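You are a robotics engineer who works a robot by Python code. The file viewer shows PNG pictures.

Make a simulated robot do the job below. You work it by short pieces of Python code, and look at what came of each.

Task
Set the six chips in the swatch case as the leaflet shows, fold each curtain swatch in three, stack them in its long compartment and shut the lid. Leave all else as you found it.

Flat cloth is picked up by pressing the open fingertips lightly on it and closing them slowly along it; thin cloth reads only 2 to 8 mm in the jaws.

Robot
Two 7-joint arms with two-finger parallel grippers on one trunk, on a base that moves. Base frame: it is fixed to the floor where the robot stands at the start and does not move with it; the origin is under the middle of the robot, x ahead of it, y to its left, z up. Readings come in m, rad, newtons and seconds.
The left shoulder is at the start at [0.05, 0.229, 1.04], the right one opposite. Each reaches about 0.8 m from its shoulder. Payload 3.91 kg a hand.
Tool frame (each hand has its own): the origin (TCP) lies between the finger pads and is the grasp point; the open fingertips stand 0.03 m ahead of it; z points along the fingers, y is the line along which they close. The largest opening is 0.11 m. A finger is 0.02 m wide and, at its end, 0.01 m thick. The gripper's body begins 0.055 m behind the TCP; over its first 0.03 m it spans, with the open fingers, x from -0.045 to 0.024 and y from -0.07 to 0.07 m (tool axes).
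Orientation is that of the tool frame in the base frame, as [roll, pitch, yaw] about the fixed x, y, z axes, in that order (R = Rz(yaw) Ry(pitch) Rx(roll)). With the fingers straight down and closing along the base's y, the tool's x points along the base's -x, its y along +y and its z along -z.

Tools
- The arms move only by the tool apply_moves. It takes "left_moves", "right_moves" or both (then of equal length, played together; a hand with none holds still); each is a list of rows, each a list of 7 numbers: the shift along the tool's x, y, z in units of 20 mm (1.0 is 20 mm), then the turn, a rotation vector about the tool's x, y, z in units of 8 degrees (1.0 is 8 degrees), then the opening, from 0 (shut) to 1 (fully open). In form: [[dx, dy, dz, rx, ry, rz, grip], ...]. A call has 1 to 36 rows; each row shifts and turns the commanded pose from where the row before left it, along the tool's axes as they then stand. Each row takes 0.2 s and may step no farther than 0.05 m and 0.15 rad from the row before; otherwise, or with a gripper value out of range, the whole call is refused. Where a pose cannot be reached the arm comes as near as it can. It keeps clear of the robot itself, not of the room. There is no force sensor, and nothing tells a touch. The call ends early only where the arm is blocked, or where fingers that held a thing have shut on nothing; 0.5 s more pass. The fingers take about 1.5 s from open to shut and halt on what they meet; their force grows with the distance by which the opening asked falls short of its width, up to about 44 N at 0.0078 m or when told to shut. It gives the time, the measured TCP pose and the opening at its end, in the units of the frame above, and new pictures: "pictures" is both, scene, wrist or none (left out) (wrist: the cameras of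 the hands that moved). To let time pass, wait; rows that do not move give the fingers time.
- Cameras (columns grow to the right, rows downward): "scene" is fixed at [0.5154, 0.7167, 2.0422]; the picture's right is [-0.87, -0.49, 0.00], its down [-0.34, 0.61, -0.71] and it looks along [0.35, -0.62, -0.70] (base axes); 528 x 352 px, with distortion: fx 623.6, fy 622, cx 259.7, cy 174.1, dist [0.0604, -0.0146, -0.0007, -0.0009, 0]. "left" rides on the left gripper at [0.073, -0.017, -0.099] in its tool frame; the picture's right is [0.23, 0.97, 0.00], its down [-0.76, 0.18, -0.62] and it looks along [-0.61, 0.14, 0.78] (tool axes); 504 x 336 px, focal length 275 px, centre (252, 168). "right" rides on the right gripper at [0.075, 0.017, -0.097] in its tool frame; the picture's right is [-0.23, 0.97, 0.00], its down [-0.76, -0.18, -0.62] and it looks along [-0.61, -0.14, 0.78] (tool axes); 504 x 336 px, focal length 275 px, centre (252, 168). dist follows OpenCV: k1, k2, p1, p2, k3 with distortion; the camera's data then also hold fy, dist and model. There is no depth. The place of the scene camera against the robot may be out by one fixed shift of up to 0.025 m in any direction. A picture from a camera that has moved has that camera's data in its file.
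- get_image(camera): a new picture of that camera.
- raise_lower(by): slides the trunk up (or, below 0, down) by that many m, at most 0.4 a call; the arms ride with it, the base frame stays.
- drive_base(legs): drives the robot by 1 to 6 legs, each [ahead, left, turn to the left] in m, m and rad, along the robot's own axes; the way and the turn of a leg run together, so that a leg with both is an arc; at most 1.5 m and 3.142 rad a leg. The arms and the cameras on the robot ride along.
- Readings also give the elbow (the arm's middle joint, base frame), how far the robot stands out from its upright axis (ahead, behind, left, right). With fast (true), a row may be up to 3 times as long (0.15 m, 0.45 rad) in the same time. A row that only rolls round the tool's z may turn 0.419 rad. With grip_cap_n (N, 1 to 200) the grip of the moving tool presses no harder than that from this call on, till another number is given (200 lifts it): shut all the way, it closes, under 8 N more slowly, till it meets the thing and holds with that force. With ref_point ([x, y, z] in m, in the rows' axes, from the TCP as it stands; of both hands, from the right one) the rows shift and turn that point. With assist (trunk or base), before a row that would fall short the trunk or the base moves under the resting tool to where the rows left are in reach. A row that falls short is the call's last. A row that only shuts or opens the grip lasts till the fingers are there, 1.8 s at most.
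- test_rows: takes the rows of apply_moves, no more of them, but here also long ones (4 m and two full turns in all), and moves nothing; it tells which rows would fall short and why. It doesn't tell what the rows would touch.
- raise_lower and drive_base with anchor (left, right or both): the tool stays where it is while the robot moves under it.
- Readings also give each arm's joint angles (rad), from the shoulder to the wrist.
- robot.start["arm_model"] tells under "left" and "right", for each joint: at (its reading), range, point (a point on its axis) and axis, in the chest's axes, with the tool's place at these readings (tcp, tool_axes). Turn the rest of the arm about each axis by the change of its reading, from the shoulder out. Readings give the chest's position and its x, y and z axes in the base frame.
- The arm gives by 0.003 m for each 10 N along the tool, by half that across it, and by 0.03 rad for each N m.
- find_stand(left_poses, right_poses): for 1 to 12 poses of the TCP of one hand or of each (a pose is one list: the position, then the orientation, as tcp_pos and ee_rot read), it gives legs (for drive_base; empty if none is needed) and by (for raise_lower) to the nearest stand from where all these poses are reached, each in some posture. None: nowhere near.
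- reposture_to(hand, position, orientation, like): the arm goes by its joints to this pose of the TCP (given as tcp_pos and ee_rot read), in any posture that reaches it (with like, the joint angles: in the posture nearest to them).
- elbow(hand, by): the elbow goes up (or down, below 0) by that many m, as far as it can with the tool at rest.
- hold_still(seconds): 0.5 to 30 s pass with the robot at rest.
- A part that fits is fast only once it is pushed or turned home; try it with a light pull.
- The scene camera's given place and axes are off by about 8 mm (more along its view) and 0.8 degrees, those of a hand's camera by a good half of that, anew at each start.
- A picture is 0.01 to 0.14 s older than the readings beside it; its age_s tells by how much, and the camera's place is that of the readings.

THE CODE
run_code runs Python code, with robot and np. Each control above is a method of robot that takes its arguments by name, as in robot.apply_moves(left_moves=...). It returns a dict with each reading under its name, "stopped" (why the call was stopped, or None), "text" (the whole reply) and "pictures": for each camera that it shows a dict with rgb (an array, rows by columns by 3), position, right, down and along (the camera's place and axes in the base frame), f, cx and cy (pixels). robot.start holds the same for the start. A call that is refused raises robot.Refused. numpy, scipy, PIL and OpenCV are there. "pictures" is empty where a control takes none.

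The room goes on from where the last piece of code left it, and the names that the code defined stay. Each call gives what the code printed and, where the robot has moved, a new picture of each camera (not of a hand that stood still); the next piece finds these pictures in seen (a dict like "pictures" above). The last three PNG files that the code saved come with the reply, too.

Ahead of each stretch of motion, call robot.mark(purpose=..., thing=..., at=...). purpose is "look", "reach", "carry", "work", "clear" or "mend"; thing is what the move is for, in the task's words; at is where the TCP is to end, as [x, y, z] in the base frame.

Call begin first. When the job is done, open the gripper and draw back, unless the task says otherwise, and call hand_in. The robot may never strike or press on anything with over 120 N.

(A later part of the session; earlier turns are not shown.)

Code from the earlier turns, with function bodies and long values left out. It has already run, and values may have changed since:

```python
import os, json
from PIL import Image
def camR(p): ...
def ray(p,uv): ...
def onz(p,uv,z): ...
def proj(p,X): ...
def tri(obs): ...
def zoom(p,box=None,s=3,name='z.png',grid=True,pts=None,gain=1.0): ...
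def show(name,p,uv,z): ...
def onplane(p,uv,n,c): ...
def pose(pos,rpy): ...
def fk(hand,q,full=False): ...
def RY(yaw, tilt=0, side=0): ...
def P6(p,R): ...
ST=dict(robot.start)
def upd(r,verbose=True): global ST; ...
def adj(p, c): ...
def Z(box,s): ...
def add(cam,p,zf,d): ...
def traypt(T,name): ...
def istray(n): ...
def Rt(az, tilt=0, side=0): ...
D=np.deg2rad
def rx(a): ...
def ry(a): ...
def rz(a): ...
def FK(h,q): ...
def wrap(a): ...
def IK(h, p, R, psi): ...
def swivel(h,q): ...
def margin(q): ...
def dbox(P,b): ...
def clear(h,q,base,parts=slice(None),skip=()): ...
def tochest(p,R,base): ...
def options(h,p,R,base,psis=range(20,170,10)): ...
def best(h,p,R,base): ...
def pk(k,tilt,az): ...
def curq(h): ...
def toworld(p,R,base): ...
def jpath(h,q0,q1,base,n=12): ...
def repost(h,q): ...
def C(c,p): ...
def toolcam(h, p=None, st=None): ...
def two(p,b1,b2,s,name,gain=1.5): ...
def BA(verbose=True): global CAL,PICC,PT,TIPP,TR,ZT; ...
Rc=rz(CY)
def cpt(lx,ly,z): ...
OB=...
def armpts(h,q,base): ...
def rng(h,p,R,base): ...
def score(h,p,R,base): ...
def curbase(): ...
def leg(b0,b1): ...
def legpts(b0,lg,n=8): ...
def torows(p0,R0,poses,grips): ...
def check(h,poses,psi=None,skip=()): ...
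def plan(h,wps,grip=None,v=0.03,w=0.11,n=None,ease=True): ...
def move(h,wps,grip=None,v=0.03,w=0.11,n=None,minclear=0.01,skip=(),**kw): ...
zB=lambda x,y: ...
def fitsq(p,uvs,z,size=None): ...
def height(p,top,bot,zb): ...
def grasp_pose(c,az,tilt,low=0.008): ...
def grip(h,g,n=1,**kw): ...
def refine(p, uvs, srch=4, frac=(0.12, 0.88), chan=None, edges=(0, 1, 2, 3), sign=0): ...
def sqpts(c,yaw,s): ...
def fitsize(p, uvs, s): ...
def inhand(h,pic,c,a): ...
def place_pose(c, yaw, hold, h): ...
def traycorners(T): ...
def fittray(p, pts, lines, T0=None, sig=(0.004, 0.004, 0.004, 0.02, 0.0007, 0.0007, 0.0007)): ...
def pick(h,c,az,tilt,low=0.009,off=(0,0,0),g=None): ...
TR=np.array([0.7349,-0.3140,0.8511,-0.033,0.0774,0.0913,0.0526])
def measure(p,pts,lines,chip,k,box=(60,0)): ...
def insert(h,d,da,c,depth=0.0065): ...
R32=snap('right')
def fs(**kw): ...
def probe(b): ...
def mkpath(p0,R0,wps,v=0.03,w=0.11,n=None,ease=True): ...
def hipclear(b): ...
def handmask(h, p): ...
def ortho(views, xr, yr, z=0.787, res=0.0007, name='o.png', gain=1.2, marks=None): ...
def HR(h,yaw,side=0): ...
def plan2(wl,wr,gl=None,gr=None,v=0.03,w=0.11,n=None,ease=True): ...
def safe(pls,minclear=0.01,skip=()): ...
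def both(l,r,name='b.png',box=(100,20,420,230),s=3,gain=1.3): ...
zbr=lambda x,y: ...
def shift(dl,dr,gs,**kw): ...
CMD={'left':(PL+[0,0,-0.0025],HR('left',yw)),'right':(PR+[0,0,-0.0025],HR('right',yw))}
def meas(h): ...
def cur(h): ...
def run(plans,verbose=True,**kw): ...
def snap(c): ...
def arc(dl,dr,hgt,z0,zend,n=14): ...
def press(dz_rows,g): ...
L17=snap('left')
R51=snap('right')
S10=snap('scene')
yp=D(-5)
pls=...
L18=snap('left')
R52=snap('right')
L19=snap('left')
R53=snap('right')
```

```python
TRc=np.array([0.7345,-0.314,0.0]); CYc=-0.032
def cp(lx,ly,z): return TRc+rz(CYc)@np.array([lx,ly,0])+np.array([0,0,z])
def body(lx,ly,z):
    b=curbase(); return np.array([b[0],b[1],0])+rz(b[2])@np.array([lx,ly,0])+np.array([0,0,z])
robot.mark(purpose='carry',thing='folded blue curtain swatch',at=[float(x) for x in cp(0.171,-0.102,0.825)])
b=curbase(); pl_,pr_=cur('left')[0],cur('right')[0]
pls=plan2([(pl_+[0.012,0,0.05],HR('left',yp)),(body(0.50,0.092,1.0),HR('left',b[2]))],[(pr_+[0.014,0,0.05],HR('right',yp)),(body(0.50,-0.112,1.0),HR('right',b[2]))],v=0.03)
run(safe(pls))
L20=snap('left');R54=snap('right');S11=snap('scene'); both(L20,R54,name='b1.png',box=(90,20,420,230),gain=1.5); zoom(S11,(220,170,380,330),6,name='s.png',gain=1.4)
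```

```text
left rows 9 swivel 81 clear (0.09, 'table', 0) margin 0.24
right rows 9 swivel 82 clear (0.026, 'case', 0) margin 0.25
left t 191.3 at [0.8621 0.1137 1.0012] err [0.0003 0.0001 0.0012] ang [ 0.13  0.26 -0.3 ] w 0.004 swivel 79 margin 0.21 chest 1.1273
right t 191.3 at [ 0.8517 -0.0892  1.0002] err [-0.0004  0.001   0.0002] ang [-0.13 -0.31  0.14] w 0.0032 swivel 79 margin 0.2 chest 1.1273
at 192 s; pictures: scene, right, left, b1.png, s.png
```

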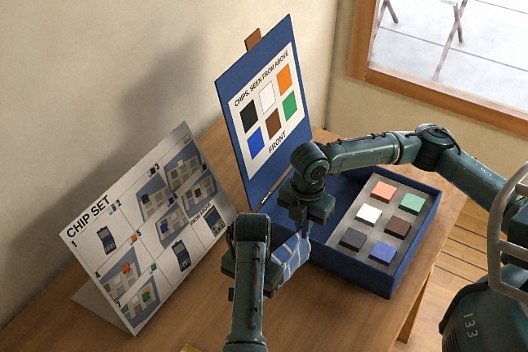

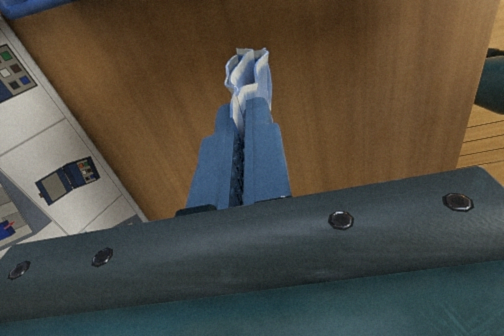

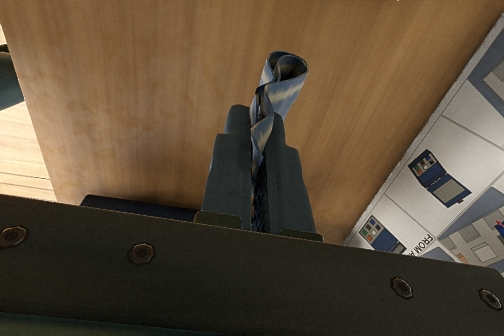

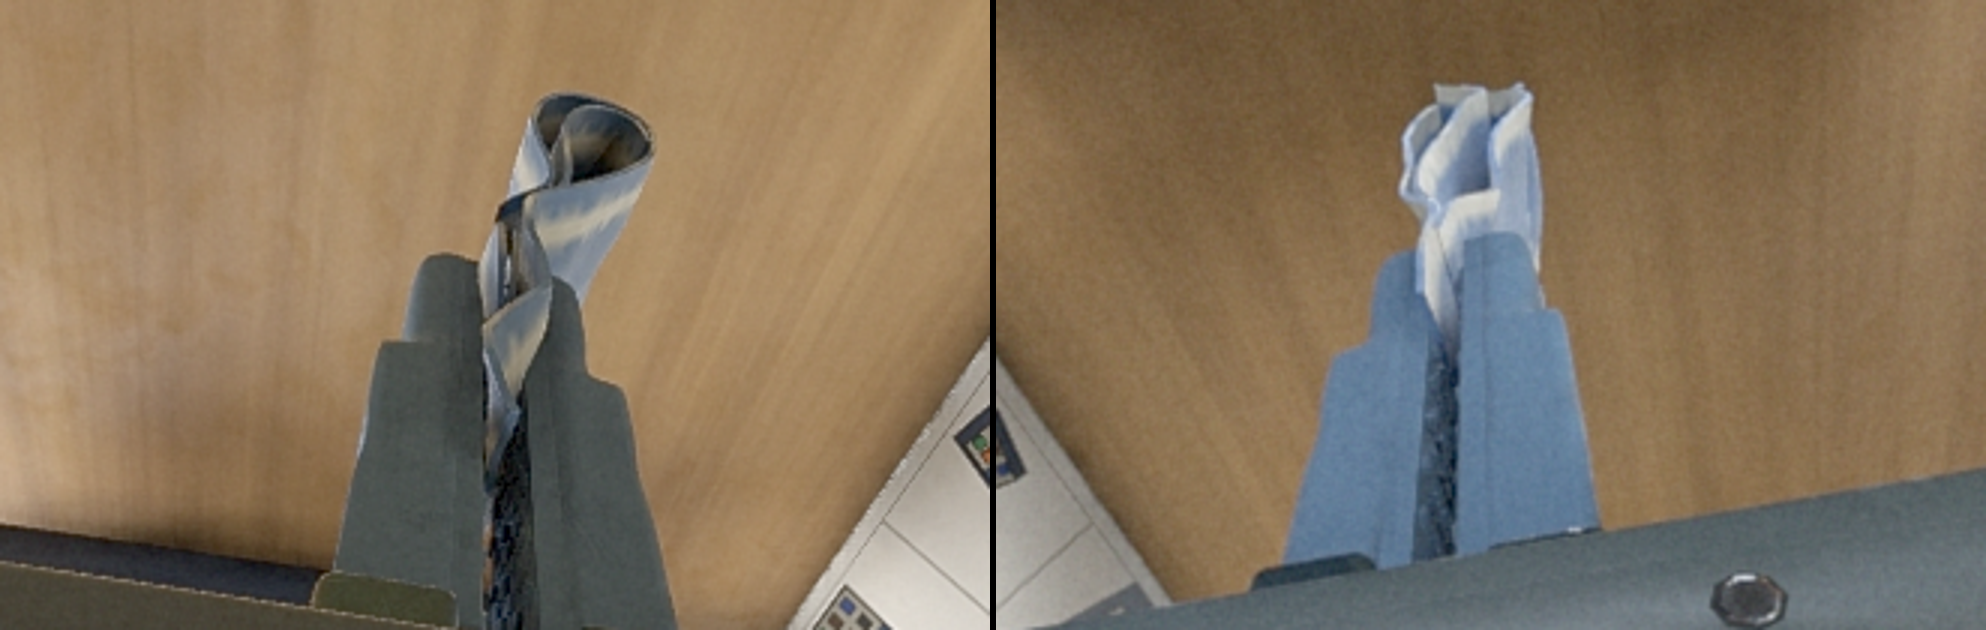

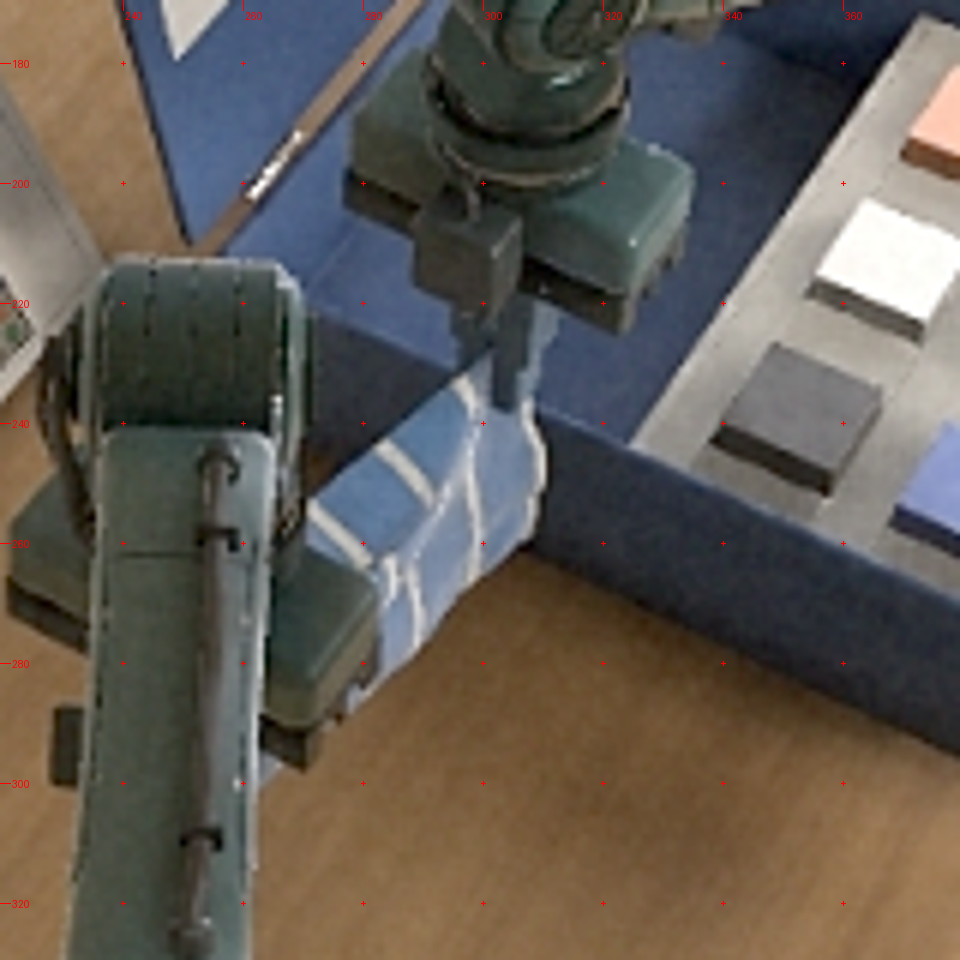

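```python
zoom(R54,(205,35,295,160),9,'a1.png',gain=0.9);zoom(L20,(230,35,320,160),9,'a2.png',gain=1.4)
a=Image.open('a1.png');b=Image.open('a2.png');im=Image.new('RGB',(a.width*2,a.height));im.paste(b,(0,0));im.paste(a,(a.width,0));im.save('b.png');os.remove('a1.png');os.remove('a2.png')
zoom(S11,(255,220,325,305),13,name='s.png',gain=1.3)
```

```text
at 192 s; pictures: b.png, s.png
```

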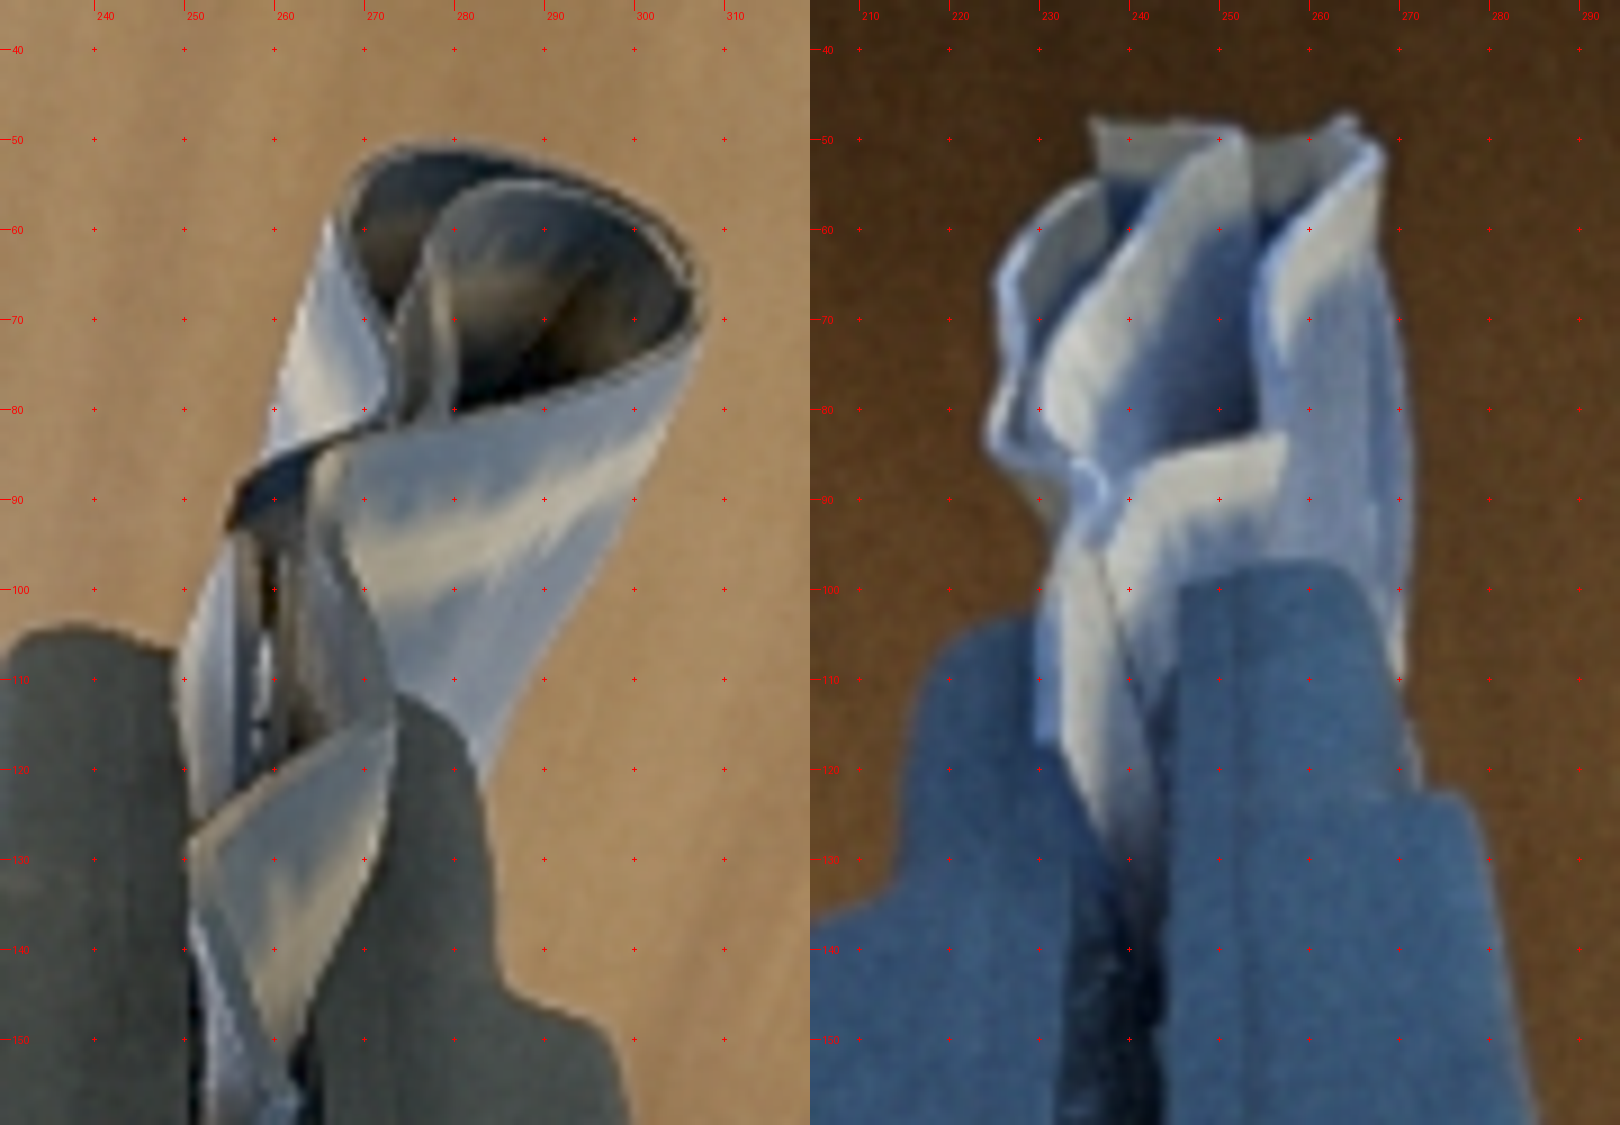

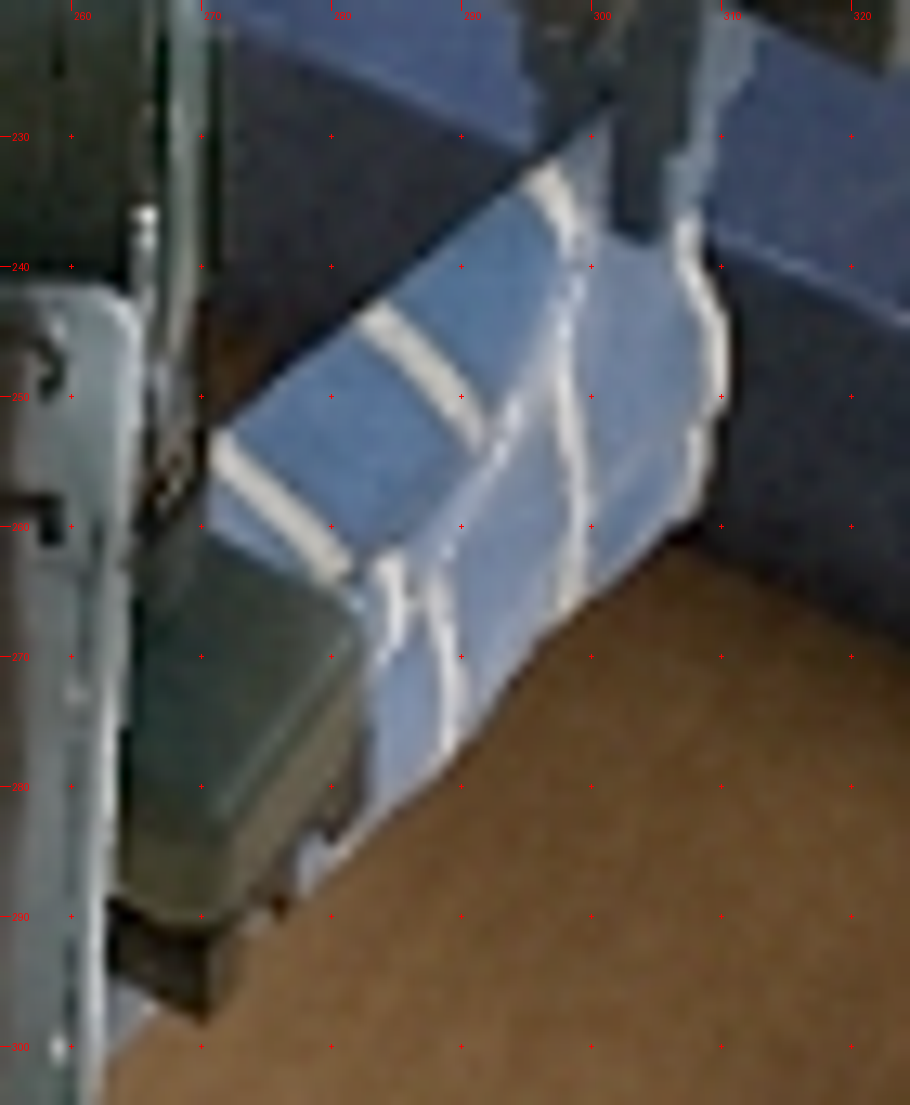

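```python
def drive(*targets):
    b=curbase(); legs=[]
    for t in targets: legs.append(leg(b,t)); b=tuple(t)+(b[3],)
    loc={h:tochest(*cur(h),curbase()) for h in ('left','right')}
    r=upd(robot.drive_base(legs=legs),False)
    if r['stopped']: print('STOPPED',r['stopped'])
    CMD.clear(); print('base',np.round(curbase(),4),[meas(h)[0] for h in ('left','right')],r['left_grip_width'],r['right_grip_width'])
    return r
bc=cp(-0.36,0.010,0); print(bc)
drive((bc[0],bc[1],CYc))
L21=snap('left');R55=snap('right');S12=snap('scene'); both(L21,R55,name='b1.png',box=(0,0,504,250),s=2,gain=1.5); zoom(S12,(240,90,450,300),5,name='s.png',gain=1.4)
```

```text
[ 0.375  -0.2925  0.    ]
base [ 0.3744 -0.2968 -0.0345  1.1275] [array([ 0.8768, -0.2216,  1.0006]), array([ 0.8689, -0.4252,  1.0005])] 0.004 0.0032
at 195 s; pictures: scene, right, left, s.png
```

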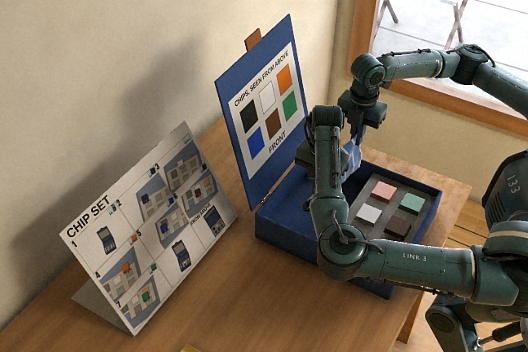

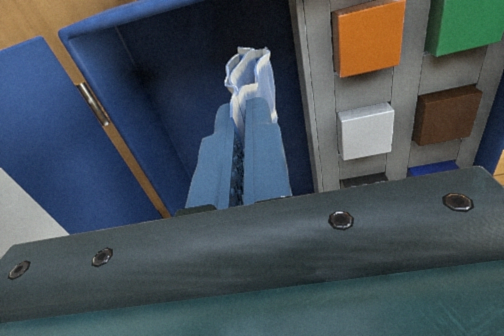

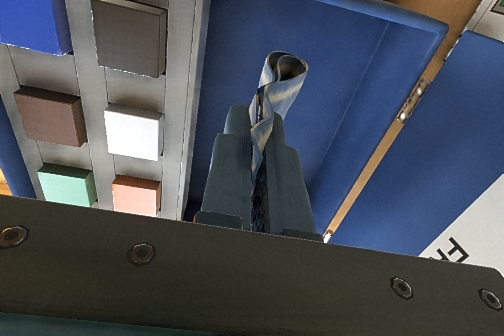

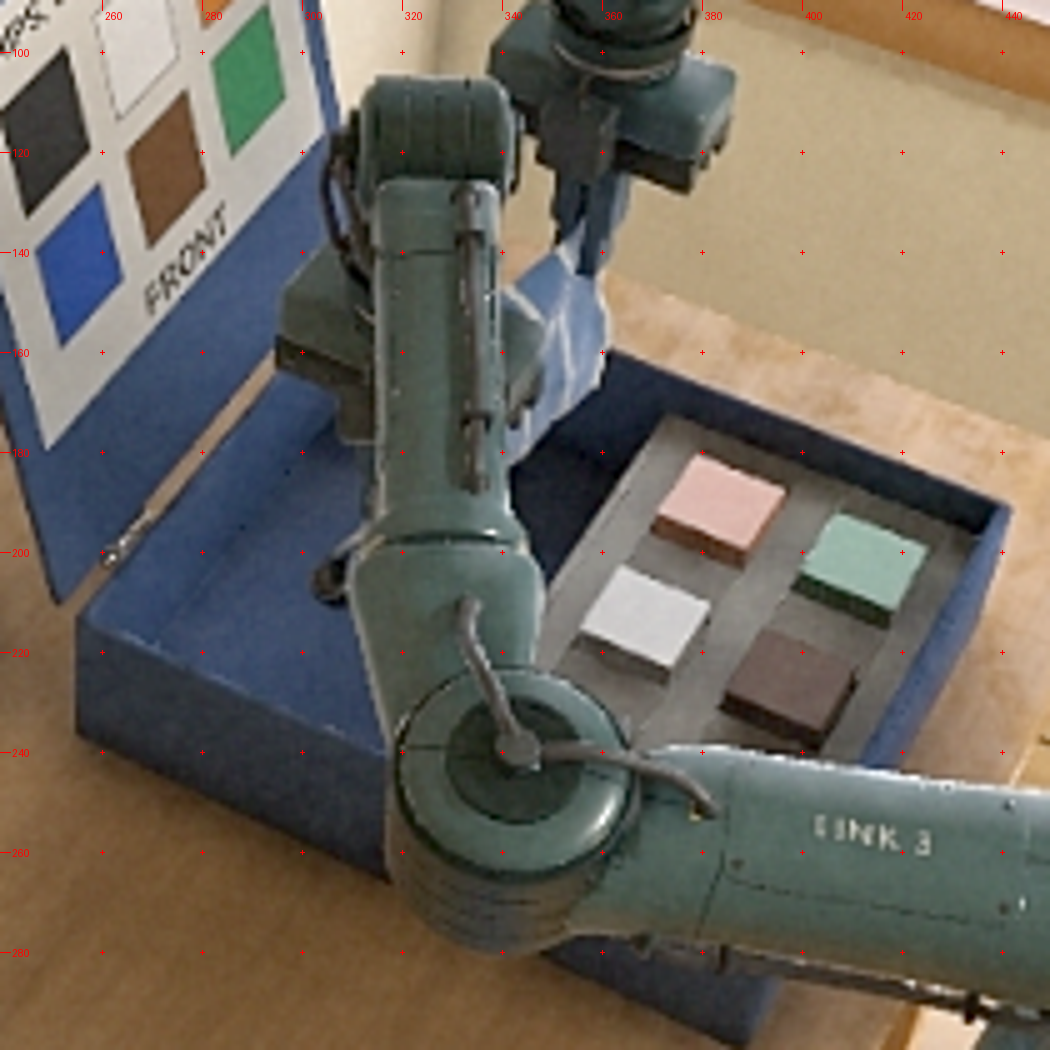

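```python
del OB['case']
OB.update({'wallL':(cp(0.09,0.154,0.829),Rc,np.array([0.183,0.005,0.044])),'wallR':(cp(0.09,-0.154,0.829),Rc,np.array([0.183,0.005,0.044])),
 'wallB':(cp(0.272,0,0.829),Rc,np.array([0.005,0.16,0.044])),'wallF':(cp(-0.088,0,0.829),Rc,np.array([0.005,0.16,0.044])),'tray':(cp(0.002,0,0.824),Rc,np.array([0.09,0.15,0.039]))})
for h,p in (('left',L21),('right',R55)):
    zoom(p,None,2,h[0]+'.png',gain=1.3,pts=proj(C(h,p),np.array([cp(x,y,z) for x,y,z in [(0.0915,0.149,0.849),(0.0915,-0.149,0.849),(0.268,0.149,0.873),(0.268,-0.149,0.873),(0.268,0.149,0.791),(0.268,-0.149,0.791)]]+list(traycorners(TR).values()))))
def drape(path,half=0.102,v=0.02):
    return plan2([(cp(x,half,z),HR('left',CYc)) for x,z in path],[(cp(x,-half,z),HR('right',CYc)) for x,z in path],v=v)
pls=safe(drape([(0.195,0.945),(0.208,0.89),(0.19,0.862),(0.165,0.843),(0.165,0.829)]),minclear=0.008)
```

```text
left rows 13 swivel 79 clear (0.02, 'lid', 7) margin 0.22
right rows 13 swivel 79 clear (0.02, 'lid', 7) margin 0.21
at 195 s; pictures: scene, l.png, r.png
```

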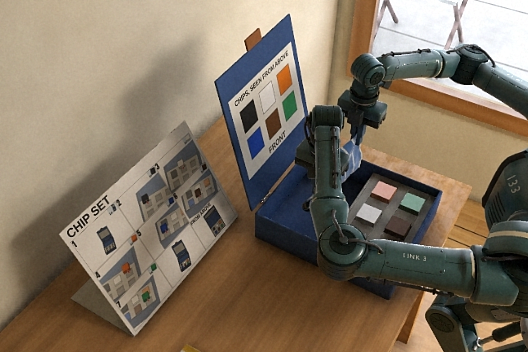

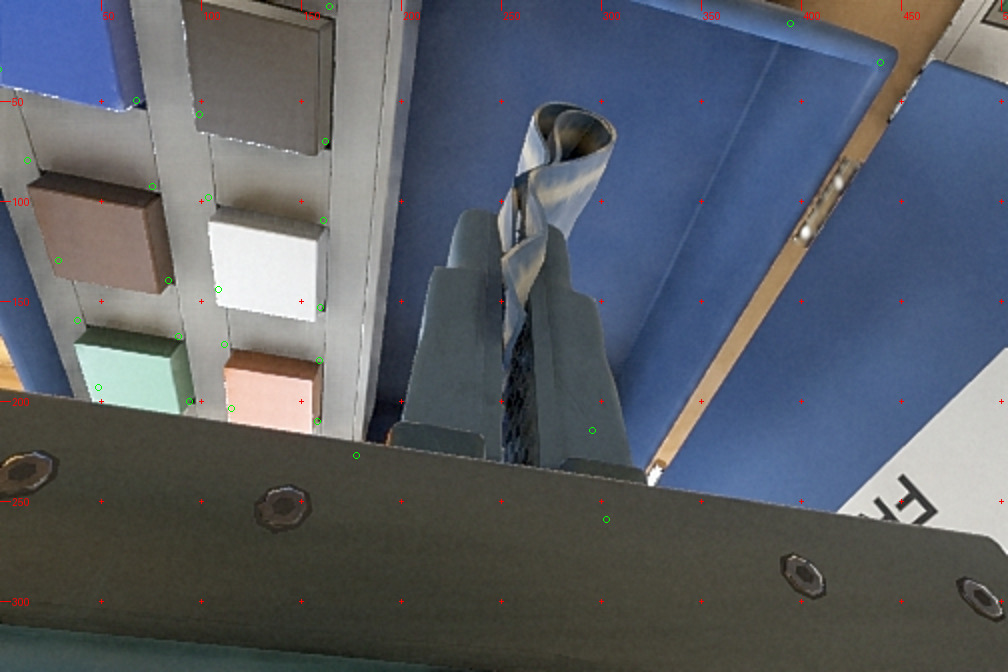

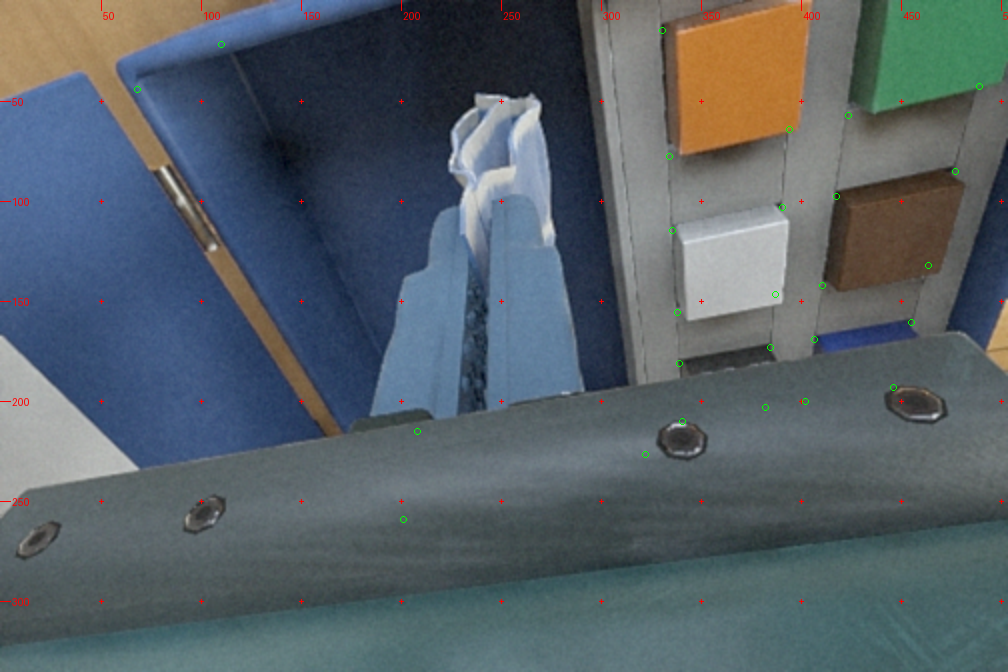

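```python
run(pls)
L22=snap('left');R56=snap('right'); both(L22,R56,name='b1.png',box=(90,20,420,230),gain=1.6)
```

```text
left t 199.0 at [ 0.9027 -0.2175  0.8294] err [ 0.     -0.0002  0.0004] ang [0.   0.03 0.24] w 0.004 swivel 81 margin 0.51 chest 1.1274
right t 199.0 at [ 0.8963 -0.4214  0.8339] err [ 0.0001 -0.0002  0.0049] ang [ 0.28 -0.1  -0.18] w 0.0032 swivel 81 margin 0.5 chest 1.1274
at 199 s; pictures: scene, right, left, b1.png
```

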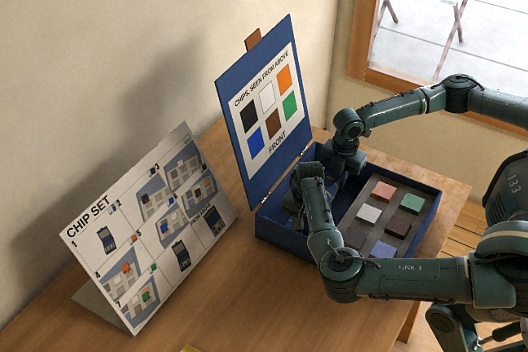

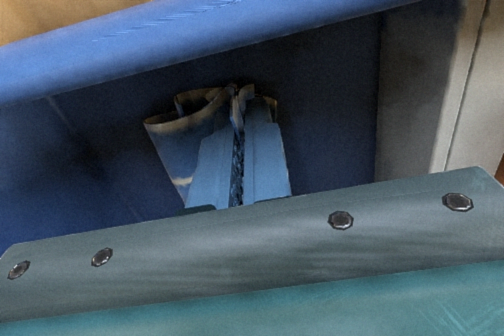

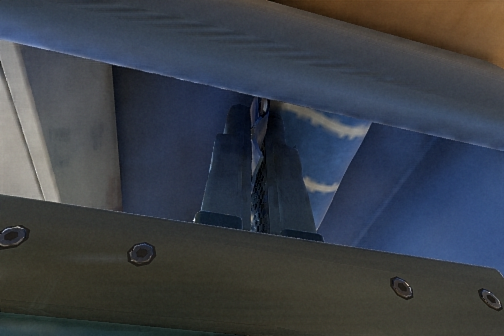

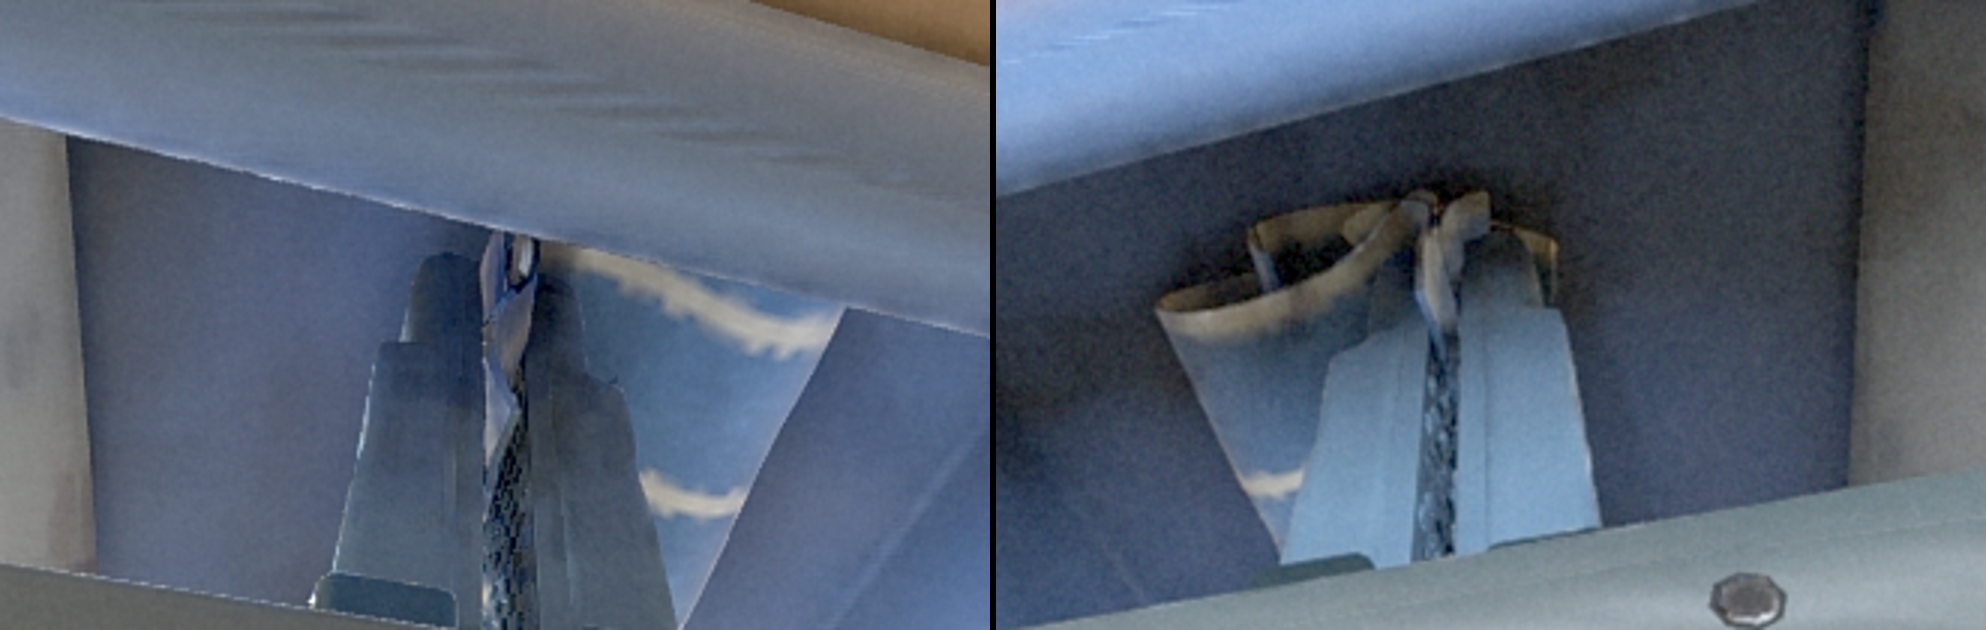

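```python
robot.mark(purpose='clear',thing='folded blue curtain swatch',at=[float(x) for x in cp(0.15,-0.102,0.93)])
def seq(rows,half=0.102):
    return {h:([(cp(x,sg*half,z),HR(h,CYc)) for x,z,g in rows],[g for x,z,g in rows]) for h,sg in (('left',1),('right',-1))}
run(safe(seq([(0.163,0.835,0.15),(0.157,0.837,0.3),(0.149,0.838,0.45),(0.145,0.84,0.5),(0.145,0.85,0.5),(0.145,0.875,0.5),(0.146,0.905,0.5),(0.148,0.925,0.5),(0.15,0.935,0.5)])))
L23=snap('left');R57=snap('right');S13=snap('scene'); both(L23,R57,name='b1.png',box=(90,0,420,230),gain=1.7)
ortho([('left',L23),('right',R57),('scene',S13)],(0.80,1.02),(-0.49,-0.15),z=0.802,gain=1.7)
```

```text
left rows 9 swivel 81 clear (0.028, 'tray', 0) margin 0.34
right rows 9 swivel 81 clear (0.028, 'tray', 0) margin 0.33
left t 201.2 at [ 0.8882 -0.2171  0.9351] err [ 0.0005 -0.0002  0.0001] ang [ 0.23 -0.1   0.13] w 0.0554 swivel 81 margin 0.33 chest 1.1275
right t 201.2 at [ 0.8815 -0.4213  0.9354] err [ 0.0003 -0.0006  0.0004] ang [ 0.12  0.09 -0.18] w 0.0547 swivel 80 margin 0.32 chest 1.1275
at 201 s; pictures: scene, right, left, b1.png, o.png
```

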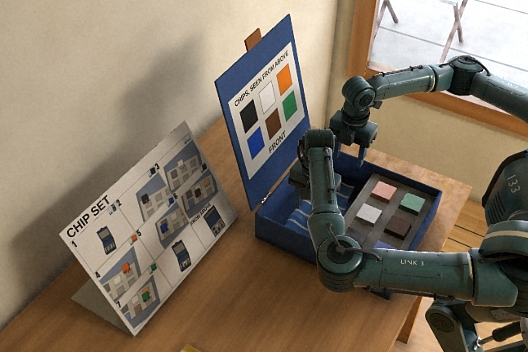

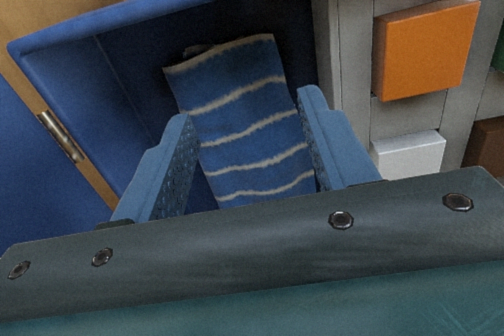

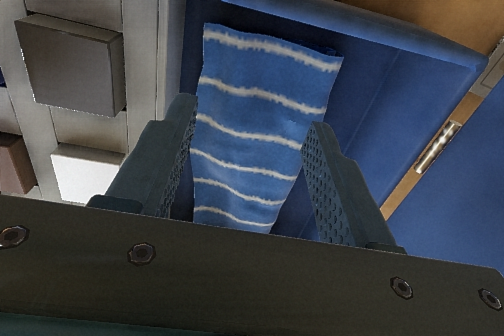

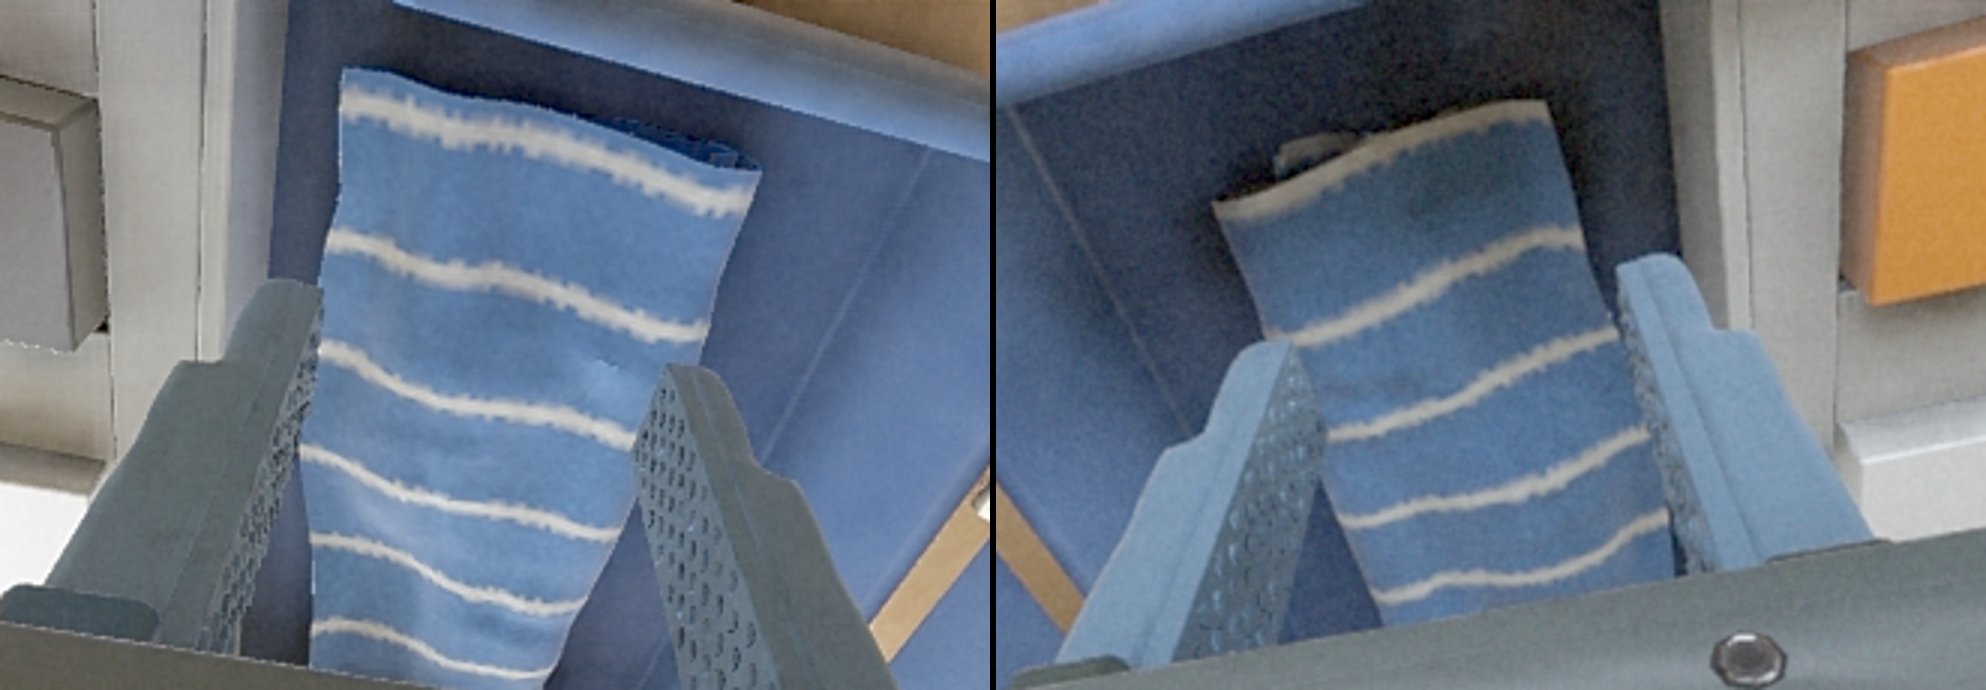

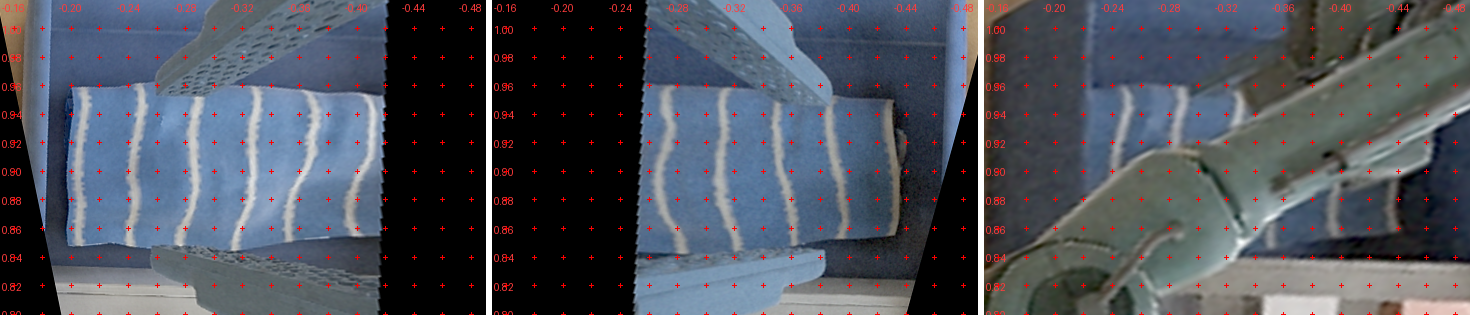

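```python
print(OB)
print(PT)
print(curbase(), meas('left'), meas('right'))
```

```text
{'table': (array([0.978, 0.12 , 0.766]), array([[ 0.9995,  0.0305,  0.    ],
       [-0.0305,  0.9995,  0.    ],
       [ 0.    ,  0.    ,  1.    ]]), array([0.388, 0.745, 0.021])), 'lid': (array([ 1.0694, -0.3247,  1.0714]), array([[ 0.9664,  0.0305,  0.2553],
       [-0.0295,  0.9995, -0.0078],
       [-0.2554,  0.    ,  0.9668]]), array([0.004, 0.16 , 0.2  ])), 'leaflet': (array([1.168, 0.003, 0.917]), array([[ 0.8656,  0.0305,  0.4998],
       [-0.0264,  0.9995, -0.0152],
       [-0.5   ,  0.    ,  0.866 ]]), array([0.004, 0.21 , 0.151])), 'wall': (array([ 1.865, -0.5  ,  1.   ]), array([[ 0.9995,  0.0305,  0.    ],
       [-0.0305,  0.9995,  0.    ],
       [ 0.    ,  0.    ,  1.    ]]), array([0.5, 3. , 2. ])), 'wall2': (array([ 0.5  , -1.865,  1.   ]), array([[ 0.9995,  0.0305,  0.    ],
       [-0.0305,  0.9995,  0.    ],
       [ 0.    ,  0.    ,  1.    ]]), array([3. , 0.5, 2. ])), 'leafback': (array([1.268, 0.   , 0.915]), array([[ 0.9872,  0.0305, -0.1564],
       [-0.0301,  0.9995,  0.0048],
       [ 0.1564,  0.    ,  0.9877]]), array([0.003, 0.21 , 0.132])), 'wallL': (array([ 0.8294, -0.163 ,  0.829 ]), array([[ 0.9995,  0.0305,  0.    ],
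       [-0.0305,  0.9995,  0.    ],
       [ 0.    ,  0.    ,  1.    ]]), array([0.183, 0.005, 0.044])), 'wallR': (array([ 0.8195, -0.4708,  0.829 ]), array([[ 0.9995,  0.0305,  0.    ],
       [-0.0305,  0.9995,  0.    ],
       [ 0.    ,  0.    ,  1.    ]]), array([0.183, 0.005, 0.044])), 'wallB': (array([ 1.0064, -0.3227,  0.829 ]), array([[ 0.9995,  0.0305,  0.    ],
       [-0.0305,  0.9995,  0.    ],
       [ 0.    ,  0.    ,  1.    ]]), array([0.005, 0.16 , 0.044])), 'wallF': (array([ 0.6465, -0.3112,  0.829 ]), array([[ 0.9995,  0.0305,  0.    ],
       [-0.0305,  0.9995,  0.    ],
       [ 0.    ,  0.    ,  1.    ]]), array([0.005, 0.16 , 0.044])), 'tray': (array([ 0.7365, -0.3141,  0.824 ]), array([[ 0.9995,  0.0305,  0.    ],
       [-0.0305,  0.9995,  0.    ],
       [ 0.    ,  0.    ,  1.    ]]), array([0.09 , 0.15 , 0.039]))}
{'blueFL': array([0.9925, 0.1379, 0.7891]), 'blueFR': array([ 0.9828, -0.1131,  0.7887]), 'blueNL': array([0.6367, 0.1564, 0.7888]), 'blueNR': array([ 0.6267, -0.093 ,  0.7889]), 'brown1': array([ 0.9171, -0.5898,  0.8058]), 'brown1b': array([ 0.9192, -0.5889,  0.7867]), 'brown2': array([ 0.9459, -0.5507,  0.8059]), 'brown2b': array([ 0.9476, -0.5512,  0.7867]), 'brown3': array([ 0.907 , -0.5219,  0.8051]), 'brown3b': array([ 0.9098, -0.5222,  0.7867]), 'brown4': array([ 0.8781, -0.5599,  0.8037]), 'caseBLt': array([ 1.0104, -0.167 ,  0.8731]), 'caseBRt': array([ 1.0027, -0.4822,  0.8715]), 'caseFLb': array([ 0.6483, -0.1563,  0.7869]), 'caseFRt': array([ 0.6392, -0.468 ,  0.8737]), 'green1': array([1.2695, 0.3091, 0.8085]), 'labBL': array([ 1.0368, -0.1848,  0.9617]), 'labBR': array([ 1.0291, -0.464 ,  0.9621]), 'labTL': array([ 1.0924, -0.1893,  1.173 ]), 'leafBL': array([1.1007, 0.2113, 0.7888]), 'leafBR': array([ 1.0837, -0.2032,  0.7888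]), 'leafTL': array([1.2494, 0.2046, 1.0465]), 'lidBL': array([ 1.0216, -0.1674,  0.878 ]), 'lidBR': array([ 1.0103, -0.4825,  0.8792]), 'redFL': array([1.0147, 0.7058, 0.7888]), 'redFR': array([1.0006, 0.4518, 0.7887]), 'trayBL': array([ 0.8308, -0.1692,  0.8495]), 'trayBR': array([ 0.8215, -0.4682,  0.8512]), 'white1': array([ 0.776 , -0.5981,  0.8057]), 'white2': array([ 0.8229, -0.5803,  0.8056]), 'white3': array([ 0.8041, -0.5333,  0.8071]), 'white4': array([ 0.7582, -0.5509,  0.8061]), 'yelFL': array([1.0028, 0.4206, 0.7887]), 'yelFR': array([0.9918, 0.1709, 0.7882]), 'yelNR': array([0.6358, 0.1888, 0.7885])}
(0.3748, -0.2973, -0.034606950274236915, 1.1275) (array([ 0.8882, -0.2171,  0.9351]), array([[ 0.0298,  0.9996,  0.0017],
       [ 0.9995, -0.0298,  0.004 ],
       [ 0.004 ,  0.0016, -1.    ]])) (array([ 0.8815, -0.4213,  0.9354]), array([[-0.0352, -0.9994, -0.0015],
       [-0.9994,  0.0352,  0.0021],
       [-0.002 ,  0.0016, -1.    ]]))
at 201 s; pictures: none, as the robot has not moved
```

```python
s=snap('scene'); l=snap('left'); r=snap('right')
zoom(s,None,2,'s.png',gain=1.1); both(l,r,'b.png',box=(0,0,504,336),s=2,gain=1.2)
print(curq('left'),curq('right'), np.rad2deg(swivel('left',curq('left'))),np.rad2deg(swivel('right',curq('right'))))
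print(ST.keys())
```

```text
[ 1.449  0.436 -1.4    1.475  1.445 -1.681 -0.543] [ 1.433  0.456 -1.375  1.482  1.436 -1.691 -0.565] 80.70851951689892 79.5360056392418
dict_keys(['stopped', 'text', 'time_s', 'left_tcp_pos', 'left_ee_rot', 'left_grip_width', 'left_joint angles', 'left_elbow', 'right_tcp_pos', 'right_ee_rot', 'right_grip_width', 'right_joint angles', 'right_elbow', "left joints allow a turn about the tool's z of", "right joints allow a turn about the tool's z of", 'trunk travel left (down, up)', 'robot x, y, heading', 'stands out', 'chest position', 'chest axes', 'pictures'])
at 201 s; pictures: s.png
```

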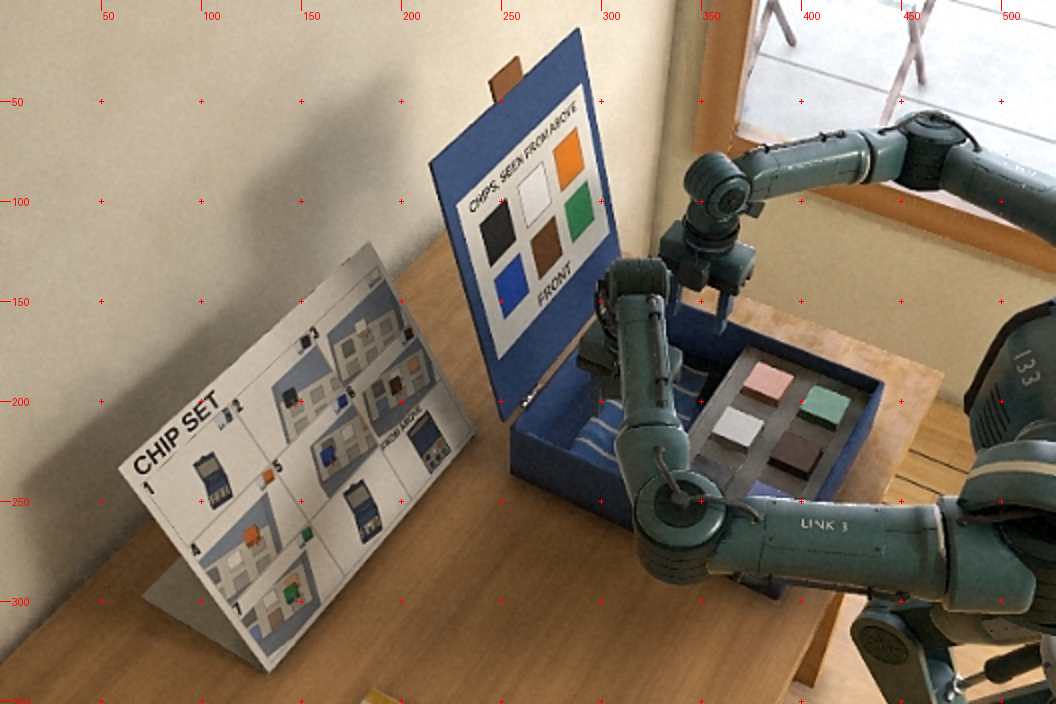

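```python
both(l,r,'b2.png',box=(0,0,504,336),s=2,gain=1.2)
print(os.getcwd())
```

```text
/workdir/runs/start0
at 201 s; pictures: none, as the robot has not moved
```

View /workdir/runs/start0/b2.png

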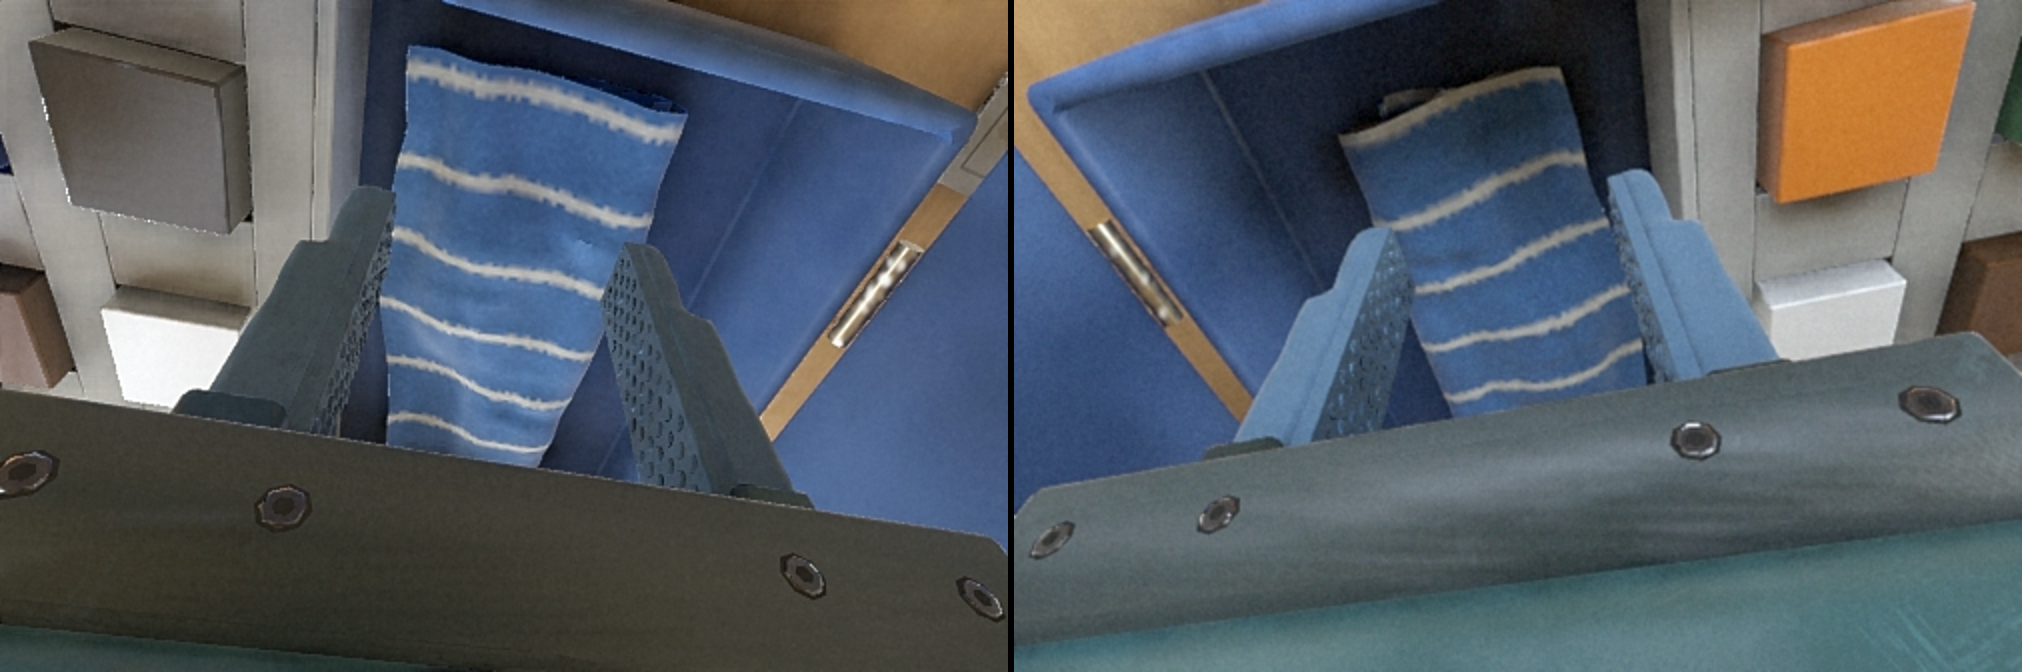

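```python
import time; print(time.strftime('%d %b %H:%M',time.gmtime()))
robot.mark(purpose='reach',thing='yellow curtain swatch',at=[0.665,0.42,0.812])
drive((0.37,0.332,-2.7*D))
l=snap('left'); r=snap('right'); Y0=(l,r)
ortho([('left',l),('right',r)],(0.60,1.06),(0.14,0.50),z=0.7885,name='oy0.png')
```

```text
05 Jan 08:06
Traceback (most recent call last):
  File "code102", line 3, in <module>
    drive((0.37,0.332,-2.7*D))
                      ~~~~^~
TypeError: unsupported operand type(s) for *: 'float' and 'numpy.ufunc'
at 201 s; pictures: none, as the robot has not moved
```

```python
robot.mark(purpose='reach',thing='yellow curtain swatch',at=[0.665,0.42,0.812])
drive((0.37,0.332,D(-2.7)))
l=snap('left'); r=snap('right'); Y0=(l,r)
ortho([('left',l),('right',r)],(0.60,1.06),(0.14,0.50),z=0.7885,name='oy0.png')
```

```text
base [ 0.3679  0.3249 -0.0414  1.1274] [array([0.8823, 0.4023, 0.9346]), array([0.8742, 0.1975, 0.935 ])] 0.0554 0.0547
at 207 s; pictures: scene, right, left, oy0.png
```

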